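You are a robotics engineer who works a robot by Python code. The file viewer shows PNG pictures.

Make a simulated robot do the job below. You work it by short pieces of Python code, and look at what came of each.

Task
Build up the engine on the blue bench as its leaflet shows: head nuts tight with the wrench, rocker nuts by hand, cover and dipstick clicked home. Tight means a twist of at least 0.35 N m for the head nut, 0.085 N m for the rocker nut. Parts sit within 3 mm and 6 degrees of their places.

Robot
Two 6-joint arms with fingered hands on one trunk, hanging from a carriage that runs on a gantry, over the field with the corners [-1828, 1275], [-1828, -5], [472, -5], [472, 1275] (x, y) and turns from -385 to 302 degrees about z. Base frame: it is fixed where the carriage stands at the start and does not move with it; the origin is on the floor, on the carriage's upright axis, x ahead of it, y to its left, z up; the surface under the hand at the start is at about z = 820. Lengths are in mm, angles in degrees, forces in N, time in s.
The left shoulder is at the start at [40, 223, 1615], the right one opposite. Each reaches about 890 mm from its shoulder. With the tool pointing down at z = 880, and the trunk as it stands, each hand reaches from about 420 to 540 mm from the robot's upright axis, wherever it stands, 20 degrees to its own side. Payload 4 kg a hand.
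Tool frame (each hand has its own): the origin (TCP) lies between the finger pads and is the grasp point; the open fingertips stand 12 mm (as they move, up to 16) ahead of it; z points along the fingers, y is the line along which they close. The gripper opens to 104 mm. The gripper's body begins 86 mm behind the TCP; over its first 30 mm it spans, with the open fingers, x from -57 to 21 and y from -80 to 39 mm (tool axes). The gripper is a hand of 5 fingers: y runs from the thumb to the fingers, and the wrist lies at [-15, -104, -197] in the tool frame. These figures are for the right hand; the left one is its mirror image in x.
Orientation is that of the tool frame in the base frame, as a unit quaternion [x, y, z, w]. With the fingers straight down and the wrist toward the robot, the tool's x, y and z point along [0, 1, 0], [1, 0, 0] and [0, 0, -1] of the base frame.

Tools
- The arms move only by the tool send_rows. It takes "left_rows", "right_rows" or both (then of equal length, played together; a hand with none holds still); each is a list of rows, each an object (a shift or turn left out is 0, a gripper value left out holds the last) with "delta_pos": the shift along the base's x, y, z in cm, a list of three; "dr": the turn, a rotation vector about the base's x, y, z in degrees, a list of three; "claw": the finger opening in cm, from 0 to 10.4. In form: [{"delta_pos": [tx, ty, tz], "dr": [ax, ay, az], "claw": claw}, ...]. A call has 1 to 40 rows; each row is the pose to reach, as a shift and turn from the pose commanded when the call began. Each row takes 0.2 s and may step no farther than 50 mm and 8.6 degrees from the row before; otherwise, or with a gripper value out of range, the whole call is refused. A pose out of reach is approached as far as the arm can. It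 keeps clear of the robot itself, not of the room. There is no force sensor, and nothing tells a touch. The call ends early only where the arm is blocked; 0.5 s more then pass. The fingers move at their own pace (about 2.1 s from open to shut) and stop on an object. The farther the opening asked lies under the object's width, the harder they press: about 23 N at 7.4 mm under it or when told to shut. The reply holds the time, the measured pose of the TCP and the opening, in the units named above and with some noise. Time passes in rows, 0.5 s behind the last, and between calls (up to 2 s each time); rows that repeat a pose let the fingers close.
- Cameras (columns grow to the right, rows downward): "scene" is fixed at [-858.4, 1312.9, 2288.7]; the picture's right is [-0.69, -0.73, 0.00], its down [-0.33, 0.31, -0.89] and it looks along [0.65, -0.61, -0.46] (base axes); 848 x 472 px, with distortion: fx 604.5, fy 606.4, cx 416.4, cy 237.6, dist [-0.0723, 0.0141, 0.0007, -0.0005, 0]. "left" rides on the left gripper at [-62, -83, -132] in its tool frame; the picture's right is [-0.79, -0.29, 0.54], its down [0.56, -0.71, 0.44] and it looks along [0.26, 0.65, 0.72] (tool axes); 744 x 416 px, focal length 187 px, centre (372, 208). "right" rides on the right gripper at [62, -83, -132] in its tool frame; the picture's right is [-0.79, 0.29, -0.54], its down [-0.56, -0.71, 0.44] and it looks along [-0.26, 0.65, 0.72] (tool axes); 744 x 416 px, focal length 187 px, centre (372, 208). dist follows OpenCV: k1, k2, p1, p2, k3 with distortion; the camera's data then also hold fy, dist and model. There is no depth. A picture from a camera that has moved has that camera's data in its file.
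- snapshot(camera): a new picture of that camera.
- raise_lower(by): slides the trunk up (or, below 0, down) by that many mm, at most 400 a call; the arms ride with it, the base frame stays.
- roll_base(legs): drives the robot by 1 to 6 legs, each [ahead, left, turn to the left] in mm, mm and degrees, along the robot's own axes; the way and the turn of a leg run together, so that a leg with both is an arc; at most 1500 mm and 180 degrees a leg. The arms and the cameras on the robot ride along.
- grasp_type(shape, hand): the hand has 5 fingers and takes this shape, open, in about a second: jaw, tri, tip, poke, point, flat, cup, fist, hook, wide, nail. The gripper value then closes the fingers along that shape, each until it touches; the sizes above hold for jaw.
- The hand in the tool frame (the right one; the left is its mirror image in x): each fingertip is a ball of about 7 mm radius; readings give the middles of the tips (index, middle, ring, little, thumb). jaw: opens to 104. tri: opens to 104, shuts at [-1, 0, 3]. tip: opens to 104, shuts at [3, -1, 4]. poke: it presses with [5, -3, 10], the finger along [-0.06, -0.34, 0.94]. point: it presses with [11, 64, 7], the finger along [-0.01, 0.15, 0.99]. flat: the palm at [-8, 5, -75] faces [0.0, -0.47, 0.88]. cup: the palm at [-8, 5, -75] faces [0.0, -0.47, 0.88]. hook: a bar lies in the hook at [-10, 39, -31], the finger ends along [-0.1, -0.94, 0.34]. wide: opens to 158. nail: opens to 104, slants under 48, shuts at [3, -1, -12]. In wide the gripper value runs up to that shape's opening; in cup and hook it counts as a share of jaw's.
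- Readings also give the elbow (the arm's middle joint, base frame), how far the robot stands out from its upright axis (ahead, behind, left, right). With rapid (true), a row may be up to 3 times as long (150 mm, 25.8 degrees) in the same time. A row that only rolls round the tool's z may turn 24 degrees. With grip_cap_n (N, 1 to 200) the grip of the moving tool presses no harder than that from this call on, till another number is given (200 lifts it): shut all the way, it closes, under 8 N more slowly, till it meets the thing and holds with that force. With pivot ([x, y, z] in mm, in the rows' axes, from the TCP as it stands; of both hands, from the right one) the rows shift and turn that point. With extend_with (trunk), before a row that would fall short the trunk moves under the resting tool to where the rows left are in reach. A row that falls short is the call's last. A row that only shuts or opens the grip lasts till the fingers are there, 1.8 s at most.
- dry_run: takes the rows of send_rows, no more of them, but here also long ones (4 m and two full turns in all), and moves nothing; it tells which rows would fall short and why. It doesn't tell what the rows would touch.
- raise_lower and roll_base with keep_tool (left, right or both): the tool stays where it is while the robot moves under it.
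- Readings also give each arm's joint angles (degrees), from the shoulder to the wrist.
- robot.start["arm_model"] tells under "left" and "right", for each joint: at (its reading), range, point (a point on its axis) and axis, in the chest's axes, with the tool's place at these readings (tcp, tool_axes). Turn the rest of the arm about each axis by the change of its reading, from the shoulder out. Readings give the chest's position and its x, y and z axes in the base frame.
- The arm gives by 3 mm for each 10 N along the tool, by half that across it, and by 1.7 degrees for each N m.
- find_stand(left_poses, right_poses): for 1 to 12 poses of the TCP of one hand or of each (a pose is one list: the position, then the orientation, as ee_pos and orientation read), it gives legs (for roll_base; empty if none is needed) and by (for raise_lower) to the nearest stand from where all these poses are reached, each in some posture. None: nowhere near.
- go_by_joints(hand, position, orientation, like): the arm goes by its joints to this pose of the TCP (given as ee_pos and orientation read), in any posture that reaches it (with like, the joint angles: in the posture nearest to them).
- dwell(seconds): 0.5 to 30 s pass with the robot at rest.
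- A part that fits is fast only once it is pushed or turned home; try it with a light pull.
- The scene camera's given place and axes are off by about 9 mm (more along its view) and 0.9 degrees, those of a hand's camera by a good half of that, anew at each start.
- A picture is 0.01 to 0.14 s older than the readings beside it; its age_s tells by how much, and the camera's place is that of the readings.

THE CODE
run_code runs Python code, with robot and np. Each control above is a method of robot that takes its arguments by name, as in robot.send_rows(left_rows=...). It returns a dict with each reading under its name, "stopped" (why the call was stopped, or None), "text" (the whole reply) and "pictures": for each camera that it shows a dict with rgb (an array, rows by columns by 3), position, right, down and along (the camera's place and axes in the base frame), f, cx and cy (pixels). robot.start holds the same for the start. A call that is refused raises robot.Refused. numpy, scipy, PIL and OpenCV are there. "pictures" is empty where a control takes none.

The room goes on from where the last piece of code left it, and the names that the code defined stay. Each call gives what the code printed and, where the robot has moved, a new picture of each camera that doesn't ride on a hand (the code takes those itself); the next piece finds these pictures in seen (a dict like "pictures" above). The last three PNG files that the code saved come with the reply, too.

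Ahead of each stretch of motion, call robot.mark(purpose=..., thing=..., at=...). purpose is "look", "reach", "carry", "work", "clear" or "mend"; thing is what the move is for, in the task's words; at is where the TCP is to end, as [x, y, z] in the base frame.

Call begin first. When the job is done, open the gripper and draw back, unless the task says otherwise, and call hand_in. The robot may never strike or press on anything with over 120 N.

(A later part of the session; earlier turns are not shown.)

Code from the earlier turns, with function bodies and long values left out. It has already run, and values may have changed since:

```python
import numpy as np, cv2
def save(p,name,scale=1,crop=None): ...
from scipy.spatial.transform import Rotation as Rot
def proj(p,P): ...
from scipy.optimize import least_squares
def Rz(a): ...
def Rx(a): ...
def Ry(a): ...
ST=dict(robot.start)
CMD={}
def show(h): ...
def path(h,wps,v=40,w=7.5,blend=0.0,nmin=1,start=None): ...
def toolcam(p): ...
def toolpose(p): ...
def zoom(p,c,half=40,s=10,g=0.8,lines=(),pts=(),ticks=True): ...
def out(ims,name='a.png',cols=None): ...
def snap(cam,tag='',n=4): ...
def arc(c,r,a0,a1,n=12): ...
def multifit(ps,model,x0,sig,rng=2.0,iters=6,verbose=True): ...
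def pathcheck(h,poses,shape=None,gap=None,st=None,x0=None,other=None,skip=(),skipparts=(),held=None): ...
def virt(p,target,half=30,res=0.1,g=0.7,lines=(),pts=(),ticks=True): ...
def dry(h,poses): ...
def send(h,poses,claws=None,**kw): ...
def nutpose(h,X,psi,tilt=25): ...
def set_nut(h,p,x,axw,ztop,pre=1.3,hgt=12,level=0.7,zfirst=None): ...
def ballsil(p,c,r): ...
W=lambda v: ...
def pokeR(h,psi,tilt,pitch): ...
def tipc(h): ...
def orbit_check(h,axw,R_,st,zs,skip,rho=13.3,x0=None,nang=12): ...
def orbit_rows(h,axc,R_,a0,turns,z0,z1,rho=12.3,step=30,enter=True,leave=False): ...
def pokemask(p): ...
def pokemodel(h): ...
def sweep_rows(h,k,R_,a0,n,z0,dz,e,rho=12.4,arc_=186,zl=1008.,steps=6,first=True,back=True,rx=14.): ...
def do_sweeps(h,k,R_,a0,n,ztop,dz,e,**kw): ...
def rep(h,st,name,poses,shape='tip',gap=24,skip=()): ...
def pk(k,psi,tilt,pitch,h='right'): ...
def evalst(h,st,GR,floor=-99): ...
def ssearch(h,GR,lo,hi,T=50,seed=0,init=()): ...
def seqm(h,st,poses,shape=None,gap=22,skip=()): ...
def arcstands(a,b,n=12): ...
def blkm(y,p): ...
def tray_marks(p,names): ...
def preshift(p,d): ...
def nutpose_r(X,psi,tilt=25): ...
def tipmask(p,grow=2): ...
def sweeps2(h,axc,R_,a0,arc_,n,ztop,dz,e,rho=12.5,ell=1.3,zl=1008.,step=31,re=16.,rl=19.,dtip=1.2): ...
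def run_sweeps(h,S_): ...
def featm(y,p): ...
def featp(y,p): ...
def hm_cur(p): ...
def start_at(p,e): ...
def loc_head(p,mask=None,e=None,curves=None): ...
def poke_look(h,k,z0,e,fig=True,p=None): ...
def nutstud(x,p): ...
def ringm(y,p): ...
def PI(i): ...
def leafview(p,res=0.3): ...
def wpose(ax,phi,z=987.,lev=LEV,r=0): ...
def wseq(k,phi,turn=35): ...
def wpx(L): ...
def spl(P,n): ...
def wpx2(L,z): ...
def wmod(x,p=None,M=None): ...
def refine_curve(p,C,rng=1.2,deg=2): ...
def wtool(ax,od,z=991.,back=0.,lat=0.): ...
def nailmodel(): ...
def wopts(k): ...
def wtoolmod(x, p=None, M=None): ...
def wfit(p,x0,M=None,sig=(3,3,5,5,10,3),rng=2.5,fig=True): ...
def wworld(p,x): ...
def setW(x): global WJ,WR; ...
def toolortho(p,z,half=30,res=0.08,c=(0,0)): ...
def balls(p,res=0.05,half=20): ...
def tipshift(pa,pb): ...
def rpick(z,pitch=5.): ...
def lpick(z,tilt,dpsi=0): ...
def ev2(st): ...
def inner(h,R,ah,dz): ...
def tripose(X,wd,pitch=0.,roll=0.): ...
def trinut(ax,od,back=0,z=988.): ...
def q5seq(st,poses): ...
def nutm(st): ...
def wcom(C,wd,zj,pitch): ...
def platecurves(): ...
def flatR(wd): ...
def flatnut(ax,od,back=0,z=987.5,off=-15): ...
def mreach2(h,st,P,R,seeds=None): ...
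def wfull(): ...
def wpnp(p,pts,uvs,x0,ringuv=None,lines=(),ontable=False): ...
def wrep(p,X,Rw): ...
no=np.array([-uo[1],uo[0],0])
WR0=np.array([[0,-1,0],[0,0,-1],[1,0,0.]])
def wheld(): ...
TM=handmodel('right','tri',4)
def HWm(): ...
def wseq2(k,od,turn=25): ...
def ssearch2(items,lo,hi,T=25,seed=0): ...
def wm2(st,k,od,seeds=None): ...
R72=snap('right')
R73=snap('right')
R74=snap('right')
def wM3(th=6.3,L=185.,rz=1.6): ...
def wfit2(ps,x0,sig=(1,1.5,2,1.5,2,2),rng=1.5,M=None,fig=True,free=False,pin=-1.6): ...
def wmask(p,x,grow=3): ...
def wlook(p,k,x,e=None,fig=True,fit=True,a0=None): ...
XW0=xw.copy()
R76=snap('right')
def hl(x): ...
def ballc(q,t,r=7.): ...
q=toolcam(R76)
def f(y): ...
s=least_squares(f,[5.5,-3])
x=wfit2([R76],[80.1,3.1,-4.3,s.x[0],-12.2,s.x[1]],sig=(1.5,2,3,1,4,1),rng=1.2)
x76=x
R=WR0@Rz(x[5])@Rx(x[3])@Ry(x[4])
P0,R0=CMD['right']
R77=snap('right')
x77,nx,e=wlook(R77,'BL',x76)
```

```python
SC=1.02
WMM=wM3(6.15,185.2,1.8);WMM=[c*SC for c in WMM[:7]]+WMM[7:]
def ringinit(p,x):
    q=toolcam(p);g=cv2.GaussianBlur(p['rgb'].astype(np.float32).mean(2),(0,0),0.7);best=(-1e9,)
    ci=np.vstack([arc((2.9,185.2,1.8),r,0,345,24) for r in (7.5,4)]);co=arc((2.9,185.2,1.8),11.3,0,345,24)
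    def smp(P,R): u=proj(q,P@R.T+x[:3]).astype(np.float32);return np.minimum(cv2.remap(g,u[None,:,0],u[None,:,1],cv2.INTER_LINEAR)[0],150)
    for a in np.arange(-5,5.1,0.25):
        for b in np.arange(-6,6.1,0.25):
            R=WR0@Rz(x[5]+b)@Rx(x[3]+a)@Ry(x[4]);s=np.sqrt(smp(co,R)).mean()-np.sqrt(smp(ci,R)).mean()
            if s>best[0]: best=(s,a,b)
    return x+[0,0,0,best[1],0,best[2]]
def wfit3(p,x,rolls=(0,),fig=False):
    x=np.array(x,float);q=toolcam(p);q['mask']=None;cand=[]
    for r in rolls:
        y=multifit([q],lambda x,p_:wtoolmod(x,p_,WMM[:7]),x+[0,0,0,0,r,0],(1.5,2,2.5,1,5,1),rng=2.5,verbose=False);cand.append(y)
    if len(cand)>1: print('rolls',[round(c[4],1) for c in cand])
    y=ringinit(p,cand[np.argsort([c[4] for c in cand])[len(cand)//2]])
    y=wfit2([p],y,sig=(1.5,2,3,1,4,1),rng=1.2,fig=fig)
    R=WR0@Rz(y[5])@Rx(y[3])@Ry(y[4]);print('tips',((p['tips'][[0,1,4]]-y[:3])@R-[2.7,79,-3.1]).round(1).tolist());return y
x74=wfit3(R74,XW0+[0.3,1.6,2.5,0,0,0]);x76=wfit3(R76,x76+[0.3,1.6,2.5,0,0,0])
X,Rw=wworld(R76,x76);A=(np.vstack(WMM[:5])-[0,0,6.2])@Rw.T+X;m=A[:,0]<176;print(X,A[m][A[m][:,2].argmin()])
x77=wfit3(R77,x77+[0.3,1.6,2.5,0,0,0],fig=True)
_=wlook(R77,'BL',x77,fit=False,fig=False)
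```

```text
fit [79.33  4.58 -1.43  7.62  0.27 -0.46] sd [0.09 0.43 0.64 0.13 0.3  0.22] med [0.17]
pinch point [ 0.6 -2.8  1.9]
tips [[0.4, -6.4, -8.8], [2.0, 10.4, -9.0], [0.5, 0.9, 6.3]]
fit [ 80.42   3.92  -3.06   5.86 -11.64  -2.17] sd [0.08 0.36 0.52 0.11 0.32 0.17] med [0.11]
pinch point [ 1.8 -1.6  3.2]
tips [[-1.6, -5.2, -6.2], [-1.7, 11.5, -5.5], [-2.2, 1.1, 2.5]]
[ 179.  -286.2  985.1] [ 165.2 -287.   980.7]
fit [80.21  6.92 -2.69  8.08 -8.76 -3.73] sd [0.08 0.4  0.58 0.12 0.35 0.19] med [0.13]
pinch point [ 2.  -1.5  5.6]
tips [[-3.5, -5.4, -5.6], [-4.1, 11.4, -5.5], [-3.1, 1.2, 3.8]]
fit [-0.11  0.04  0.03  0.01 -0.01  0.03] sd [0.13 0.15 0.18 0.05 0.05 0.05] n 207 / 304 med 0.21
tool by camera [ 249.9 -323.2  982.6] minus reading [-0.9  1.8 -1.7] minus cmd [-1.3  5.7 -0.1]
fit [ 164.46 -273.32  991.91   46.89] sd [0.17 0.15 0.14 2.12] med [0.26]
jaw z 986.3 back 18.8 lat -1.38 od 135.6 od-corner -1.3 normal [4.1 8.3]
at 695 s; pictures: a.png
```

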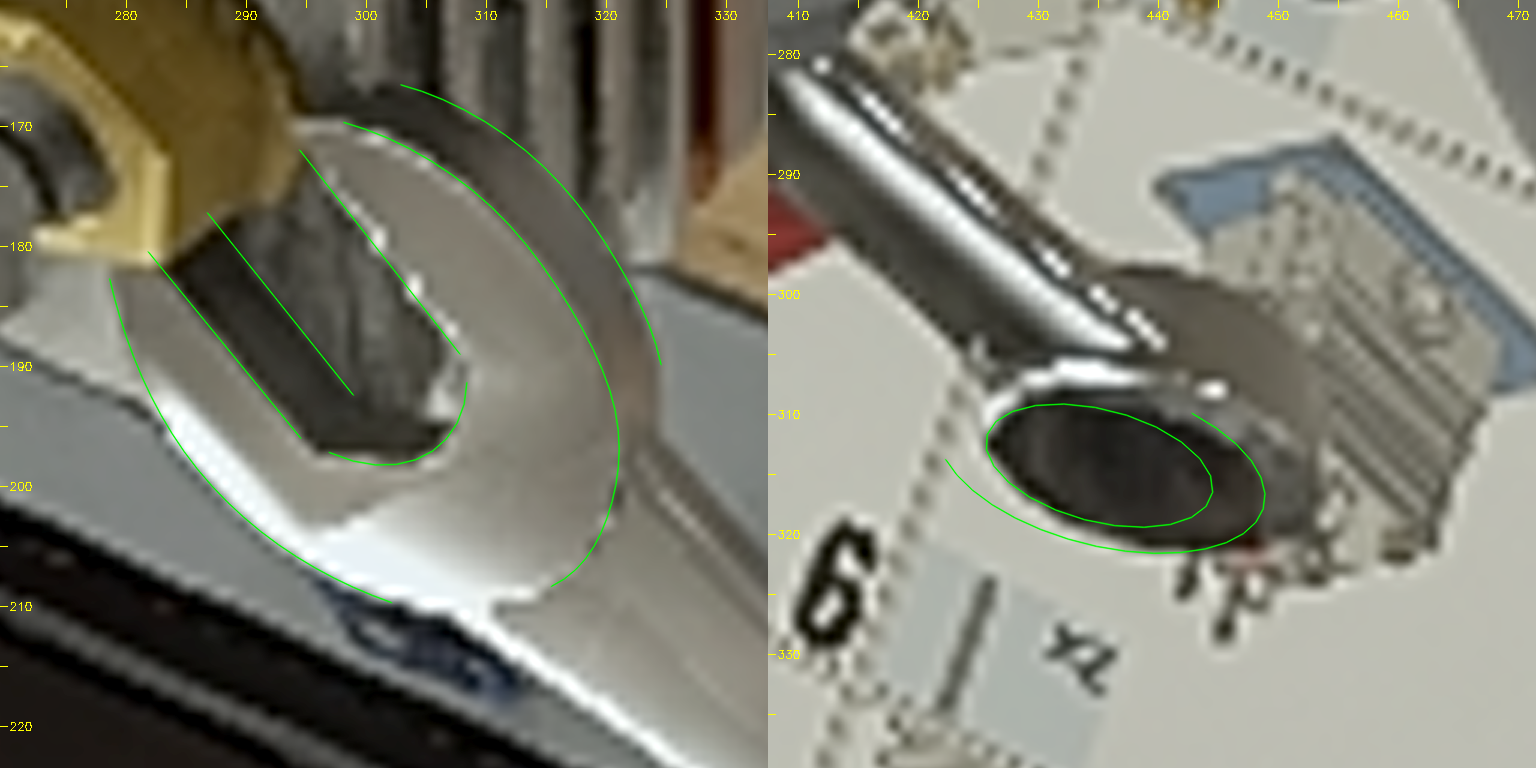

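```python
def wbias(x,d=0.8):
    x=np.array(x,float);r=x[:3]-toolcam(R77)['position'];x[:3]+=d*r/np.linalg.norm(r);return x
xw=x77.copy();xw[5]=-2.4;xw[3]=7.8;setW(wbias(xw));ER=np.array([-1.3,5.5,-0.1]);NX=np.array([164.5,-273.3])
g=wtool(NX,137.6,z=990.6,back=16.5);g=(g[0]-ER,g[1]);P0,R0=CMD['right']
ps=path('right',[g],v=2.5,w=2.2);print(g[0]-P0,pathcheck('right',ps,TM,skip=('nutBL',)))
send('right',ps,[0]*len(ps));show('right');print(ST['right_fingertips'])
R78=snap('right');x=wfit3(R78,xw,rolls=(-5,0,5));x78=x
_,nx,e=wlook(R78,'BL',wbias(x),fit=False)
```

```text
[-0.9  3.6  4.6] {'margin': 31.7, 'clear': (58.3, 'head', 'indextip', 5), 'jump': 3, 'n': 6, 'x': array([-14.8,  23.7,  90. , -22.2, -74.9, -94.7])}
right t 696.1 P [ 251.5 -322.6  988.8] err [1.1 2.7 1.5] rerr [0.4 0.1 0.2] psi 72.8 tilt 80.6 gap 0.9 q [-15.3  23.7  90.8 -22.  -75.3 -95. ]
[[6.3, 5.2, 2.7], [-10.3, 2.8, 3.1], [-26.6, -3.7, -65.9], [-42.5, -7.3, -70.6], [1.2, -5.7, 2.3]]
rolls [np.float64(-19.2), np.float64(-9.9), np.float64(6.1)]
fit [79.6  10.63 -1.62 10.87 -9.98 -2.89] sd [0.07 0.43 0.6  0.13 0.39 0.2 ] med [0.19]
pinch point [ 1.8 -1.7  5.5]
tips [[-3.6, -5.9, -5.4], [-4.1, 10.9, -6.1], [-2.5, 1.2, 4.3]]
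fit [-0.02 -0.08  0.01  0.02 -0.   -0.01] sd [0.12 0.15 0.18 0.04 0.05 0.04] n 216 / 307 med 0.2
tool by camera [ 249.9 -320.8  986.5] minus reading [-1.6  1.8 -2.3] minus cmd [-0.4  4.6 -0.9]
fit [ 164.32 -273.28  991.92   48.51] sd [0.15 0.13 0.16 1.76] med [0.22]
jaw z 986.3 back 18.2 lat 0.45 od 136.9 od-corner -1.6 normal [-1.8  2.3]
at 696 s; pictures: scene, a.png
```

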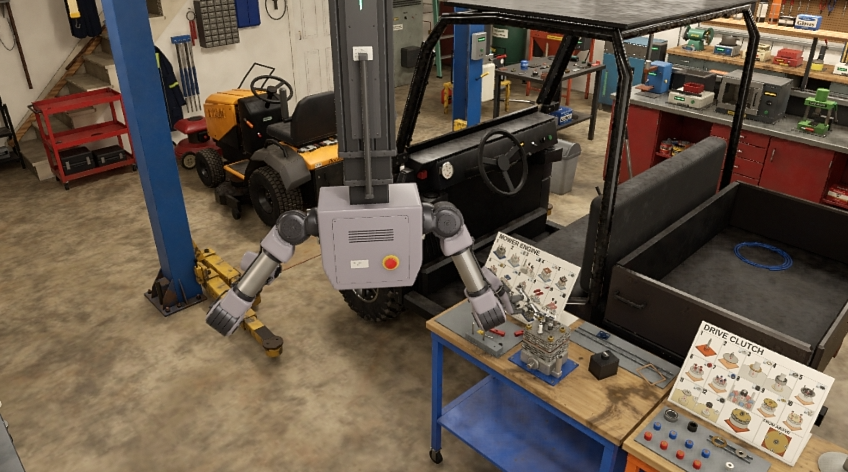

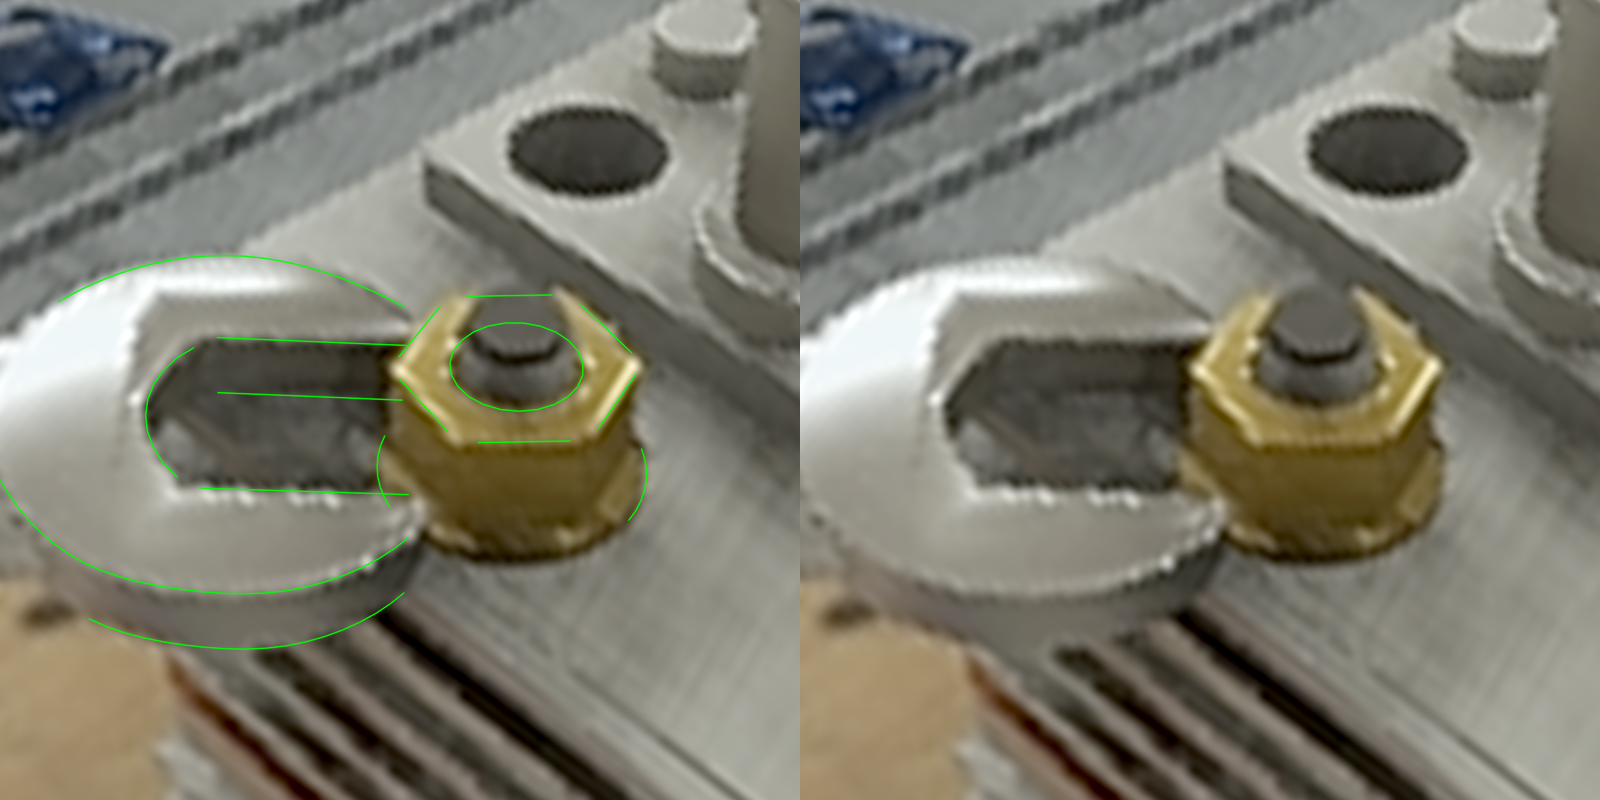

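```python
xw=x78.copy();xw[3]=12.5;xw[1]+=2.2;setW(wbias(xw));ER=e.copy();NX=np.array([164.45,-273.3])
g=wtool(NX,137.6,z=991.5,back=18.0);g=(g[0]-ER,g[1]);P0,R0=CMD['right']
ps=path('right',[g],v=2,w=1.5,nmin=4);print(g[0]-P0,pathcheck('right',ps,TM,skip=('nutBL',)))
send('right',ps,[0]*len(ps));show('right');print(ST['right_fingertips'])
R79=snap('right');x=wfit3(R79,xw,rolls=(-2,0,2));x79=x
_,nx,e=wlook(R79,'BL',wbias(x),fit=False)
```

```text
[1.1 1.5 1.4] {'margin': 35.0, 'clear': (58.3, 'head', 'indextip', 0), 'jump': 1, 'n': 5, 'x': array([-13.7,  23.5,  90.1, -21.1, -78.1, -99.9])}
right t 697.4 P [ 251.  -321.9  989.3] err [-0.5  1.9  0.6] rerr [ 0.4 -0.1  0.1] psi 77.6 tilt 79.0 gap 2.0 q [ -14.4   23.7   91.   -20.6  -78.4 -100. ]
[[6.2, 5.1, 1.9], [-10.2, 1.8, 2.1], [-26.6, -3.7, -65.9], [-42.5, -7.3, -70.6], [1.2, -5.7, 2.3]]
rolls [np.float64(-7.4), np.float64(-7.3), np.float64(-7.4)]
fit [79.16 11.21 -1.22 14.27 -8.41 -0.93] sd [0.12 0.49 0.68 0.16 0.44 0.25] med [0.15]
pinch point [ 2.  -5.6  3.2]
tips [[-2.6, -6.7, -9.1], [-2.8, 10.0, -9.9], [-0.9, 0.8, -0.0]]
fit [-0.04 -0.01 -0.31 -0.01  0.08  0.01] sd [0.12 0.17 0.18 0.05 0.05 0.05] n 235 / 312 med 0.22
tool by camera [ 250.2 -319.5  988. ] minus reading [-0.8  2.4 -1.3] minus cmd [-1.3  4.3 -0.7]
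fit [ 164.32 -273.29  991.92   46.77] sd [0.14 0.12 0.17 1.72] med [0.2]
jaw z 993.1 back 18.6 lat 2.13 od 139.5 od-corner 2.7 normal [-2.7 -1.1]
at 697 s; pictures: scene, a.png
```

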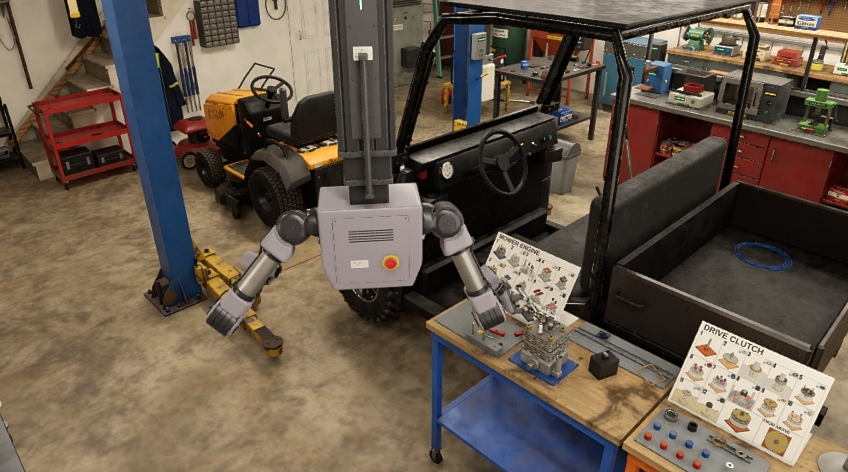

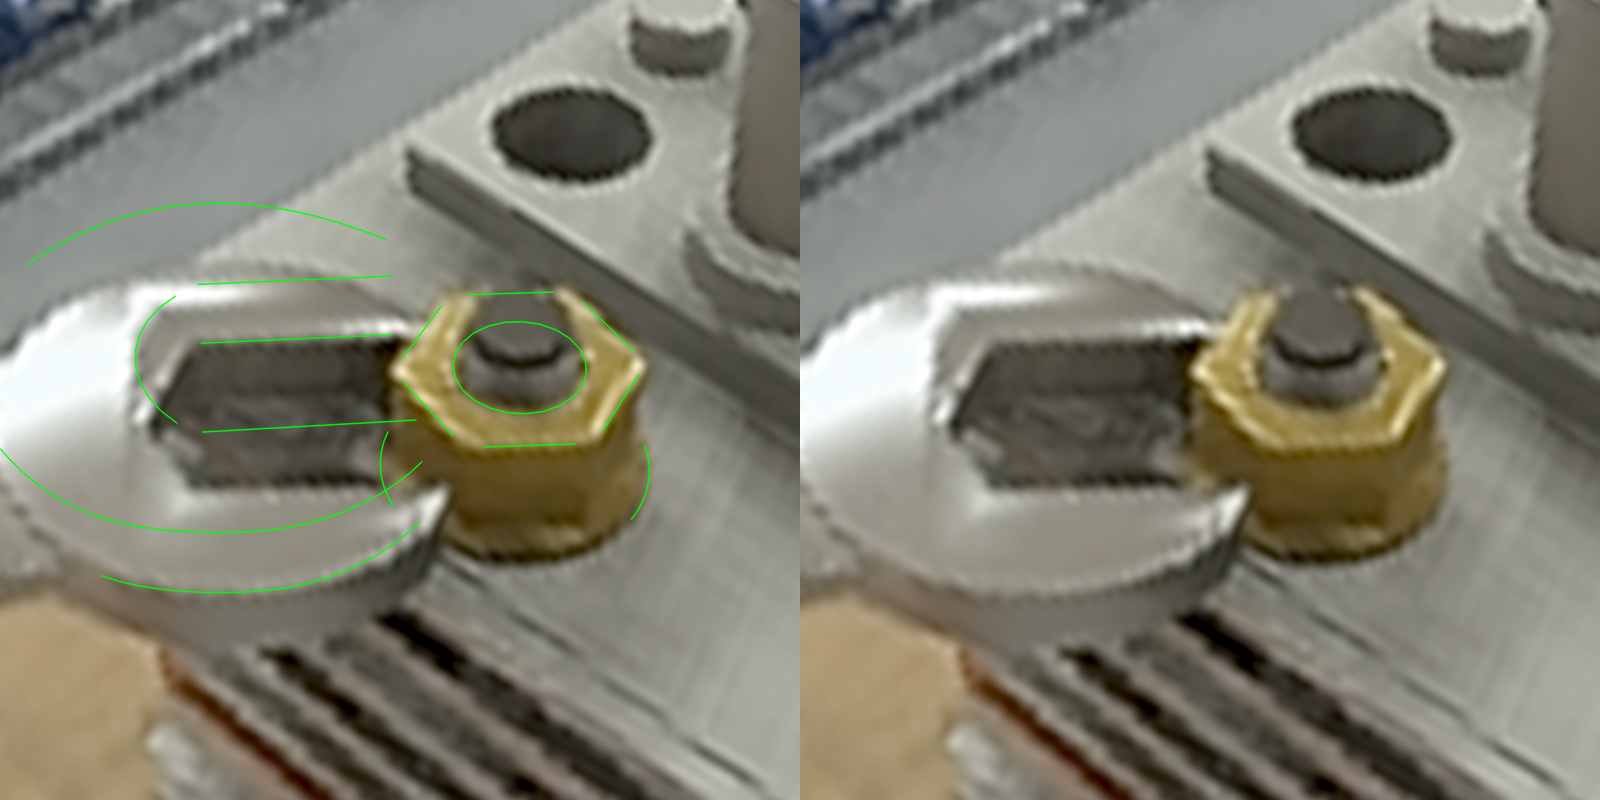

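```python
x79=wfit3(R79,[78.8,16.5,-1.5,15.5,-9,-2.3],rolls=(0,))
_,nx,e=wlook(R79,'BL',wbias(x79),fit=False,fig=False)
out([virt(toolcam(p),np.array([0,0,2.]),half=24,res=0.065,g=0.8) for p in (R78,R79)]+[cv2.resize(zoom(p,(440,305),half=37,s=10),(738,738)) for p in (R78,R79)],'b.png',2)
```

```text
fit [78.55 15.99 -2.8  15.88 -7.6  -1.26] sd [0.08 0.4  0.56 0.13 0.36 0.2 ] med [0.16]
pinch point [ 1.9 -3.   2. ]
tips [[-0.9, -6.4, -6.6], [-1.2, 10.3, -7.8], [0.6, 1.4, 2.3]]
fit [-0.02  0.01 -0.1  -0.02  0.02 -0.  ] sd [0.13 0.17 0.18 0.05 0.05 0.05] n 234 / 312 med 0.22
tool by camera [ 250.2 -319.4  987.9] minus reading [-0.8  2.5 -1.4] minus cmd [-1.3  4.4 -0.8]
fit [ 164.31 -273.28  991.91   47.24] sd [0.15 0.12 0.17 1.74] med [0.18]
jaw z 988.7 back 17.6 lat -0.29 od 138.9 od-corner 1.6 normal [-4.4 -1.1]
at 697 s; pictures: b.png
```

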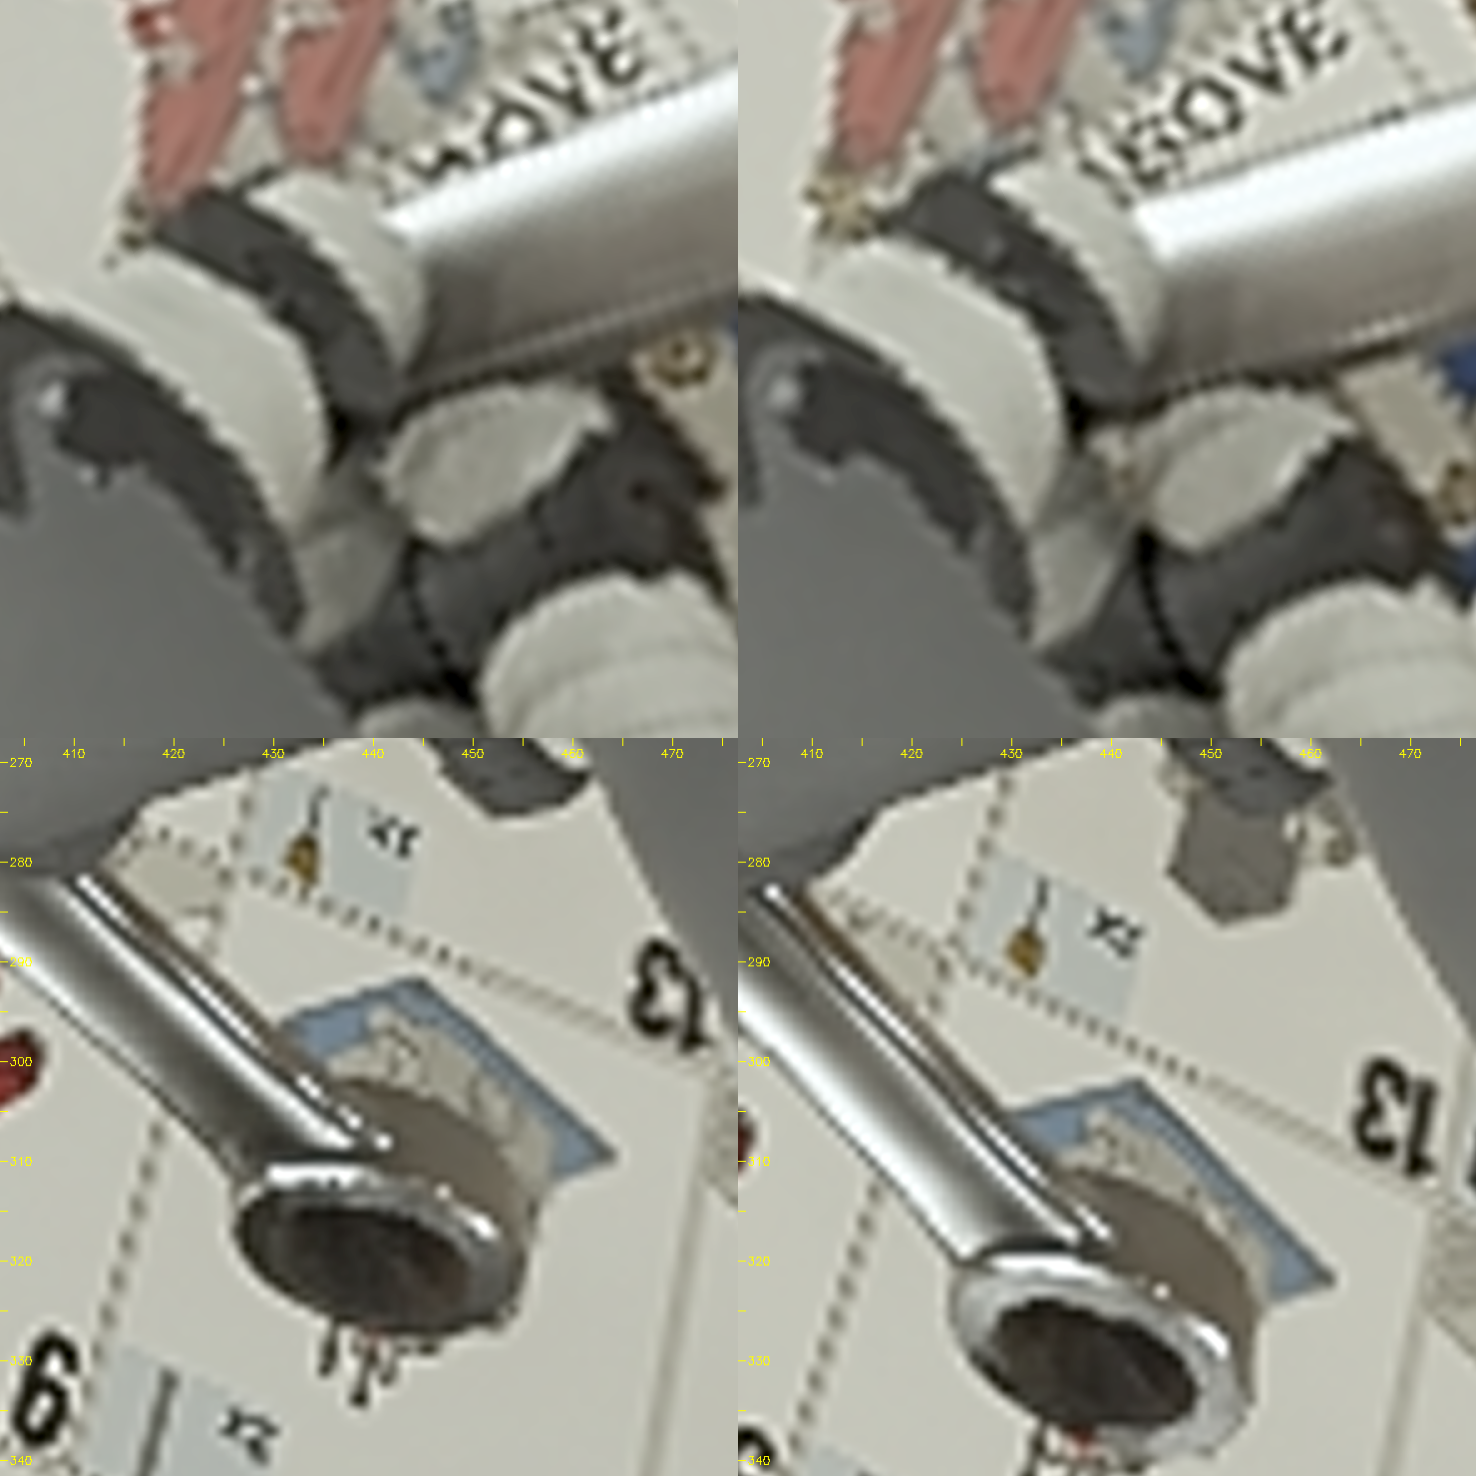

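```python
robot.mark(purpose='mend',thing='wrench grip',at=[250,-322,983])
setW([80,6.5,-1.5,6.5,1.5,-1.5]);ER=np.array([-1.3,5.0,-0.5])
g=wtool(NX,138,z=986.6,back=18.5,lat=0.5);g=(g[0]-ER,g[1]);P0,R0=CMD['right']
ps=path('right',[g],v=2,w=2.5,nmin=5);print(g[0]-P0,len(ps))
send('right',ps,[0]*len(ps),grip_cap_n=5);print(ST['right_finger_gap'],ST['right_fingertips'])
R80=snap('right');x80=wfit3(R80,[80,6.5,-2.5,7.5,-6,-2],rolls=(-3,0,3));_=wlook(R80,'BL',wbias(x80),fit=False)
```

```text
[-0.6 -3.2 -4.2] 7
1.1 [[6.3, 5.9, 2.7], [-9.7, 4.0, 2.6], [-26.8, -4.7, -65.2], [-42.2, -6.6, -69.2], [1.2, -5.7, 2.3]]
rolls [np.float64(-1.5), np.float64(-0.6), np.float64(-1.4)]
fit [80.52  4.41 -8.63  6.1  -0.18 -4.92] sd [0.09 0.49 0.7  0.14 0.36 0.22] med [0.13]
pinch point [ 2.2 -0.9  0.8]
tips [[2.2, -4.7, -6.4], [0.7, 11.4, -6.2], [1.4, 1.6, 4.6]]
fit [0.07 0.15 0.01 0.01 0.02 0.04] sd [0.13 0.15 0.18 0.05 0.05 0.05] n 205 / 300 med 0.2
tool by camera [ 249.1 -321.8  983.4] minus reading [-0.5  1.8 -0.8] minus cmd [-1.8  5.2 -1.1]
fit [ 164.36 -273.32  991.93   47.93] sd [0.18 0.17 0.14 2.09] med [0.22]
jaw z 987.7 back 15.6 lat -5.90 od 135.0 od-corner -3.0 normal [1.4 1.7]
at 699 s; pictures: scene, a.png
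```

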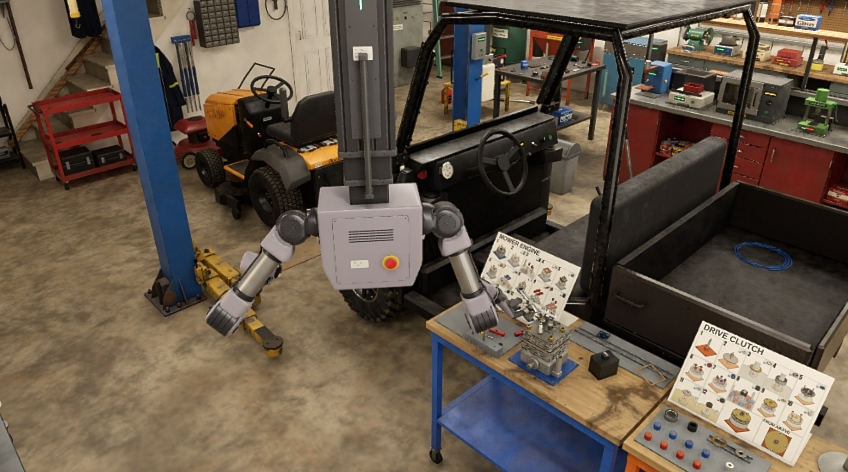

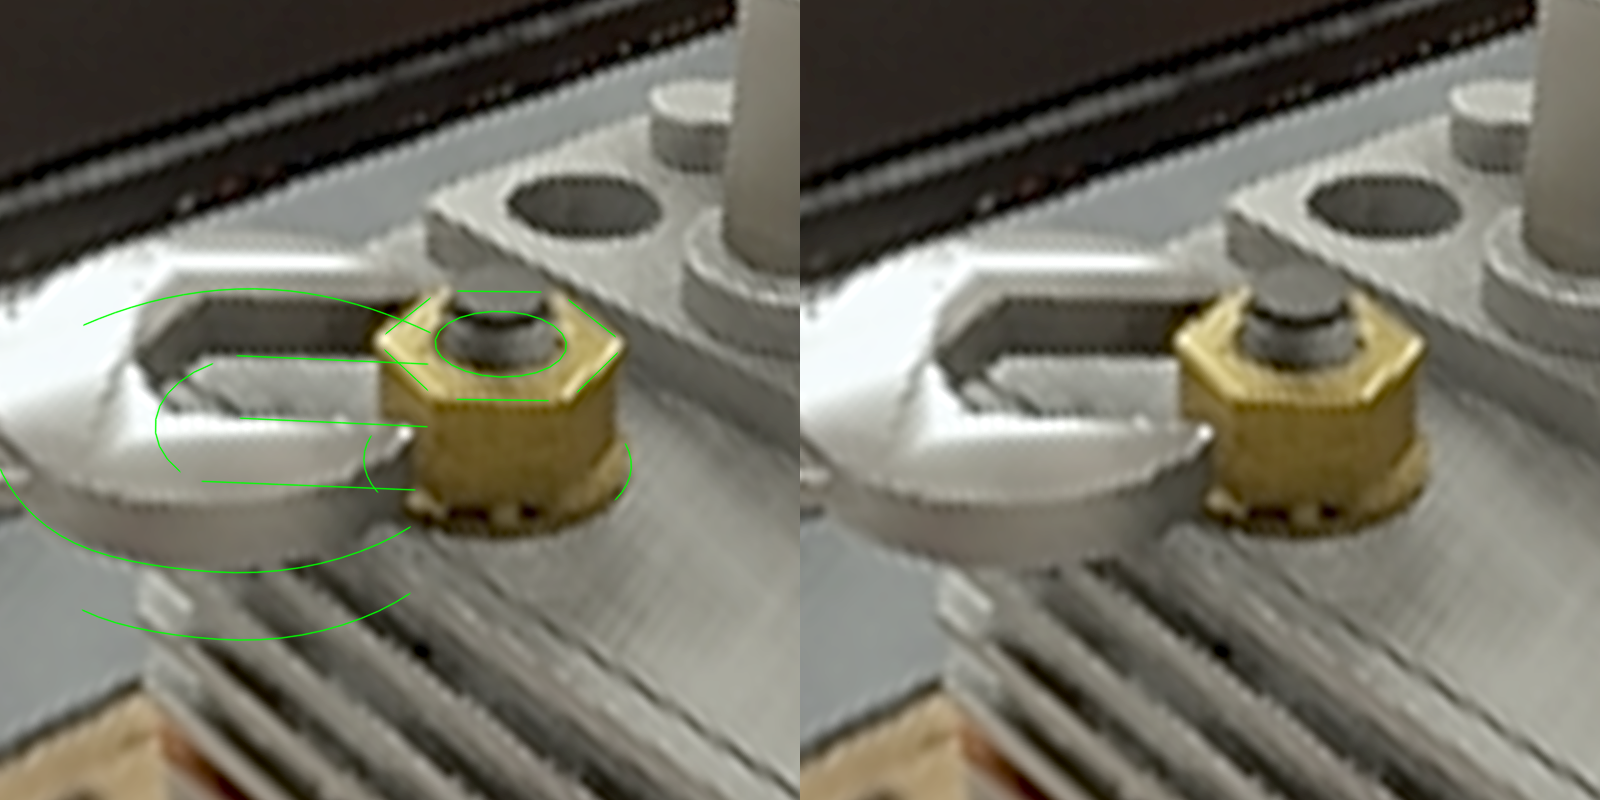

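```python
import inspect
p=snap('right');R81=p
x81=wfit3(R81,[80.5,1.5,-1.5,4,0,-1.5],rolls=(-6,0,6))
print(x81)
x81,n81,e81=wlook(R81,'BL',x81,fit=False)
print(n81,e81)
save(R81['rgb'],'b.png') if False else None
from PIL import Image
Image.fromarray(R81['rgb']).resize((1488,832),Image.LANCZOS).save('b.png')
```

```text
rolls [np.float64(-2.0), np.float64(-1.9), np.float64(-1.9)]
fit [80.77  2.81 -1.47  5.5  -1.41 -2.81] sd [0.08 0.44 0.67 0.13 0.3  0.21] med [0.1]
pinch point [ 2.1 -1.7  5.2]
tips [[-2.4, -5.1, -7.1], [-3.3, 11.0, -6.7], [-2.8, 1.1, 3.9]]
[80.8  2.8 -1.5  5.5 -1.4 -2.8]
fit [ 0.06  0.16  0.14  0.02 -0.02  0.04] sd [0.13 0.15 0.17 0.05 0.05 0.05] n 205 / 301 med 0.21
tool by camera [ 249.1 -321.8  983.4] minus reading [-0.5  1.8 -0.8] minus cmd [-1.7  5.2 -1. ]
fit [ 164.45 -273.3   991.91   47.03] sd [0.17 0.16 0.14 2.01] med [0.3]
jaw z 989.9 back 17.8 lat 0.86 od 137.1 od-corner 0.0 normal [2.4 2.3]
[ 164.5 -273.3  991.9   47. ] [-1.7  5.2 -1. ]
at 699 s; pictures: a.png, b.png
```

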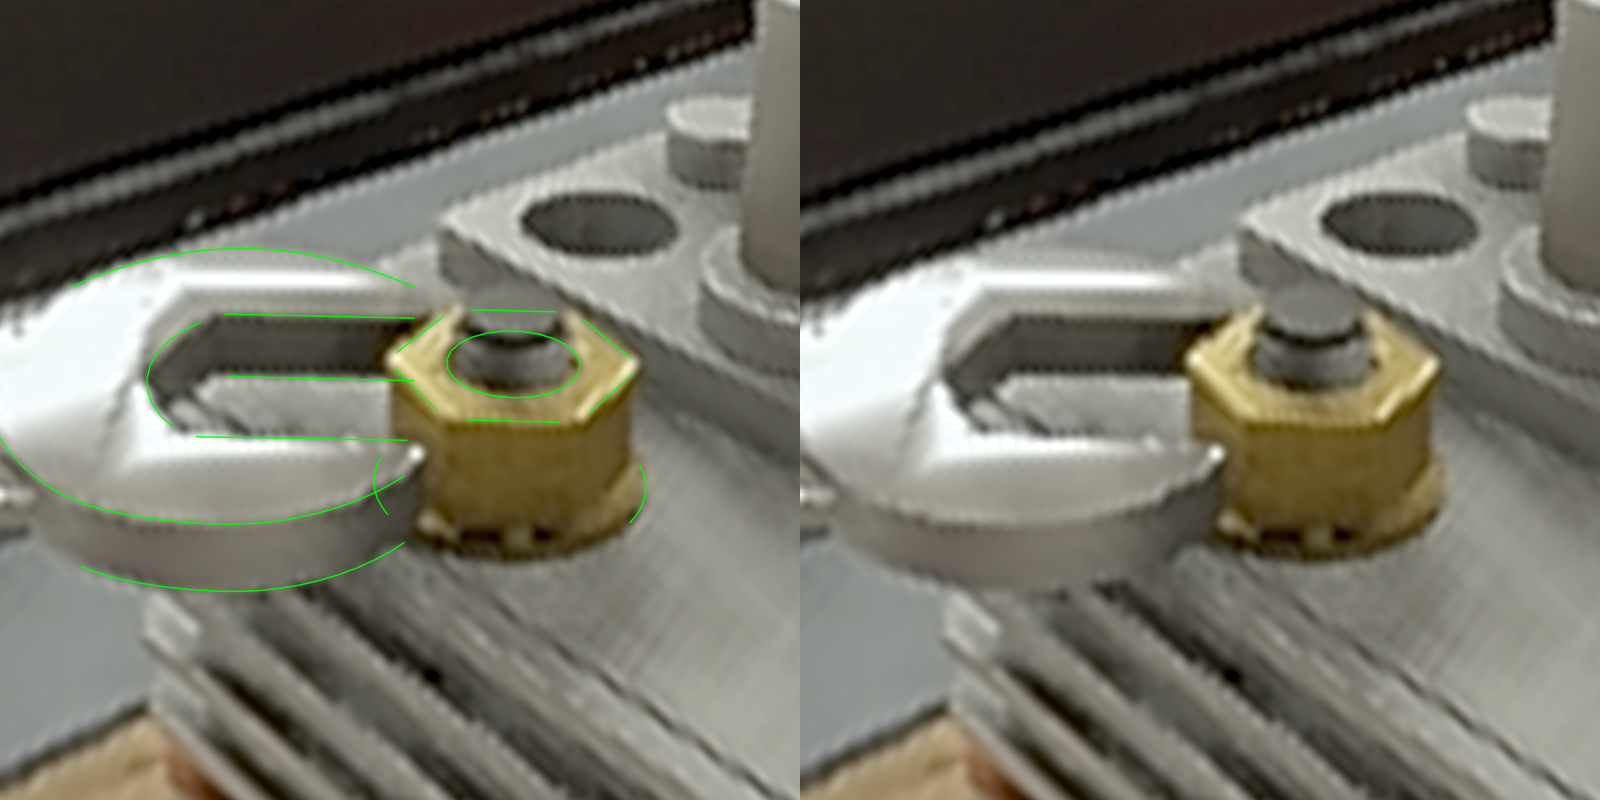

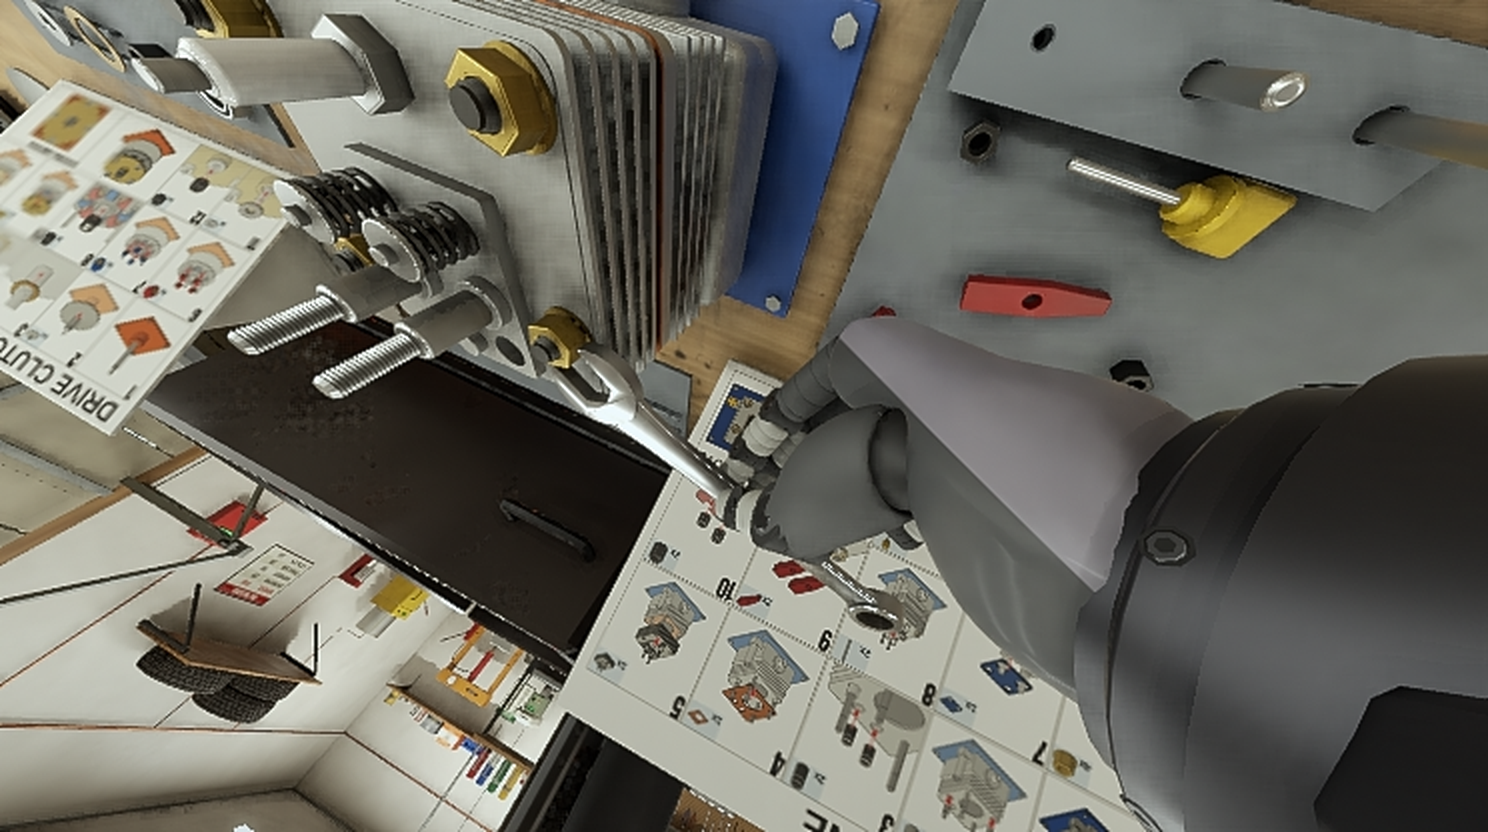

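```python
xb=wbias(x81);setW(xb);ER=e81.copy()
X,Rw=wworld(R81,xb);print(X,(X-np.r_[n81[:2],X[2]])@(Rw@no))
axBL=n81[:2].copy()
P1,R1=wtool(axBL,137.2,990.7,17.0);P2,R2=wtool(axBL,137.2,990.7,11.5)
print(P1-ER-CMD['right'][0],np.degrees(Rot.from_matrix(R1@CMD['right'][1].T).as_rotvec()))
print(R81['cmd'][1]@toolpose(R81)[1].T if False else '')
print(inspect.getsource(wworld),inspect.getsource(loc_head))
```

```text
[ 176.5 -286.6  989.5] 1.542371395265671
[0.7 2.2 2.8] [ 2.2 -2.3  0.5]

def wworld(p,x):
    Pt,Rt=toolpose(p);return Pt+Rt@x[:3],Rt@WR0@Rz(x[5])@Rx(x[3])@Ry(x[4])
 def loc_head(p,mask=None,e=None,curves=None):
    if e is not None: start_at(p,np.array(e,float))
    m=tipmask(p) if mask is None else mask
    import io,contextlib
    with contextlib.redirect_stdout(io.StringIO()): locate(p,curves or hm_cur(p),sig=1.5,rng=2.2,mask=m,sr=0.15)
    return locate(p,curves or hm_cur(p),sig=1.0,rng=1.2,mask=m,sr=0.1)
at 699 s; pictures: none, as the robot has not moved
```

```python
def rerr(p): return toolpose(p)[1]@p['cmd'][1].T
RE=rerr(R81);print(np.degrees(Rot.from_matrix(RE).as_rotvec()))
def wcmd(ax,od,z,back,lat=0.):
    P,R=wtool(ax,od,z,back,lat);return P-ER,RE.T@R
A1=wcmd(axBL,137.2,990.6,17.3,0.3);A2=wcmd(axBL,137.2,990.6,11.0,0.3)
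ps=path('right',[A1],v=3,w=2,nmin=2)+path('right',[A2],v=3,w=2,nmin=3,start=A1)
print(len(ps),dry('right',ps)[0])
robot.mark(purpose='work',thing='wrench on the back-left head nut',at=[float(v) for v in wcmd(axBL,137.2,990.6,0)[0]])
r=send('right',ps)
R82=snap('right');x82=wfit3(R82,x81);print(x82)
x82,n82,e82=wlook(R82,'BL',x82,fit=False)
```

```text
[-0.1  0.1  0.4]
7 True
fit [78.6   0.04 -5.95  5.62 -3.67 -4.62] sd [0.1  0.46 0.7  0.13 0.38 0.21] med [0.12]
pinch point [ 0.2 -4.7  3.3]
tips [[-1.6, -7.1, -10.5], [-0.9, 9.0, -9.7], [-1.4, 0.6, 2.2]]
[78.6  0.  -5.9  5.6 -3.7 -4.6]
fit [-0.19  0.09 -0.22 -0.04  0.02  0.06] sd [0.11 0.15 0.16 0.05 0.05 0.04] n 221 / 303 med 0.26
tool by camera [ 243.9 -315.9  985.7] minus reading [-2.   2.3 -1. ] minus cmd [-3.1  5.1 -1.6]
fit [ 164.28 -273.22  991.89   48.88] sd [0.16 0.16 0.15 2.37] med [0.16]
jaw z 993.7 back 11.1 lat -4.56 od 135.5 od-corner -3.4 normal [1.5 2. ]
at 701 s; pictures: scene, a.png
```

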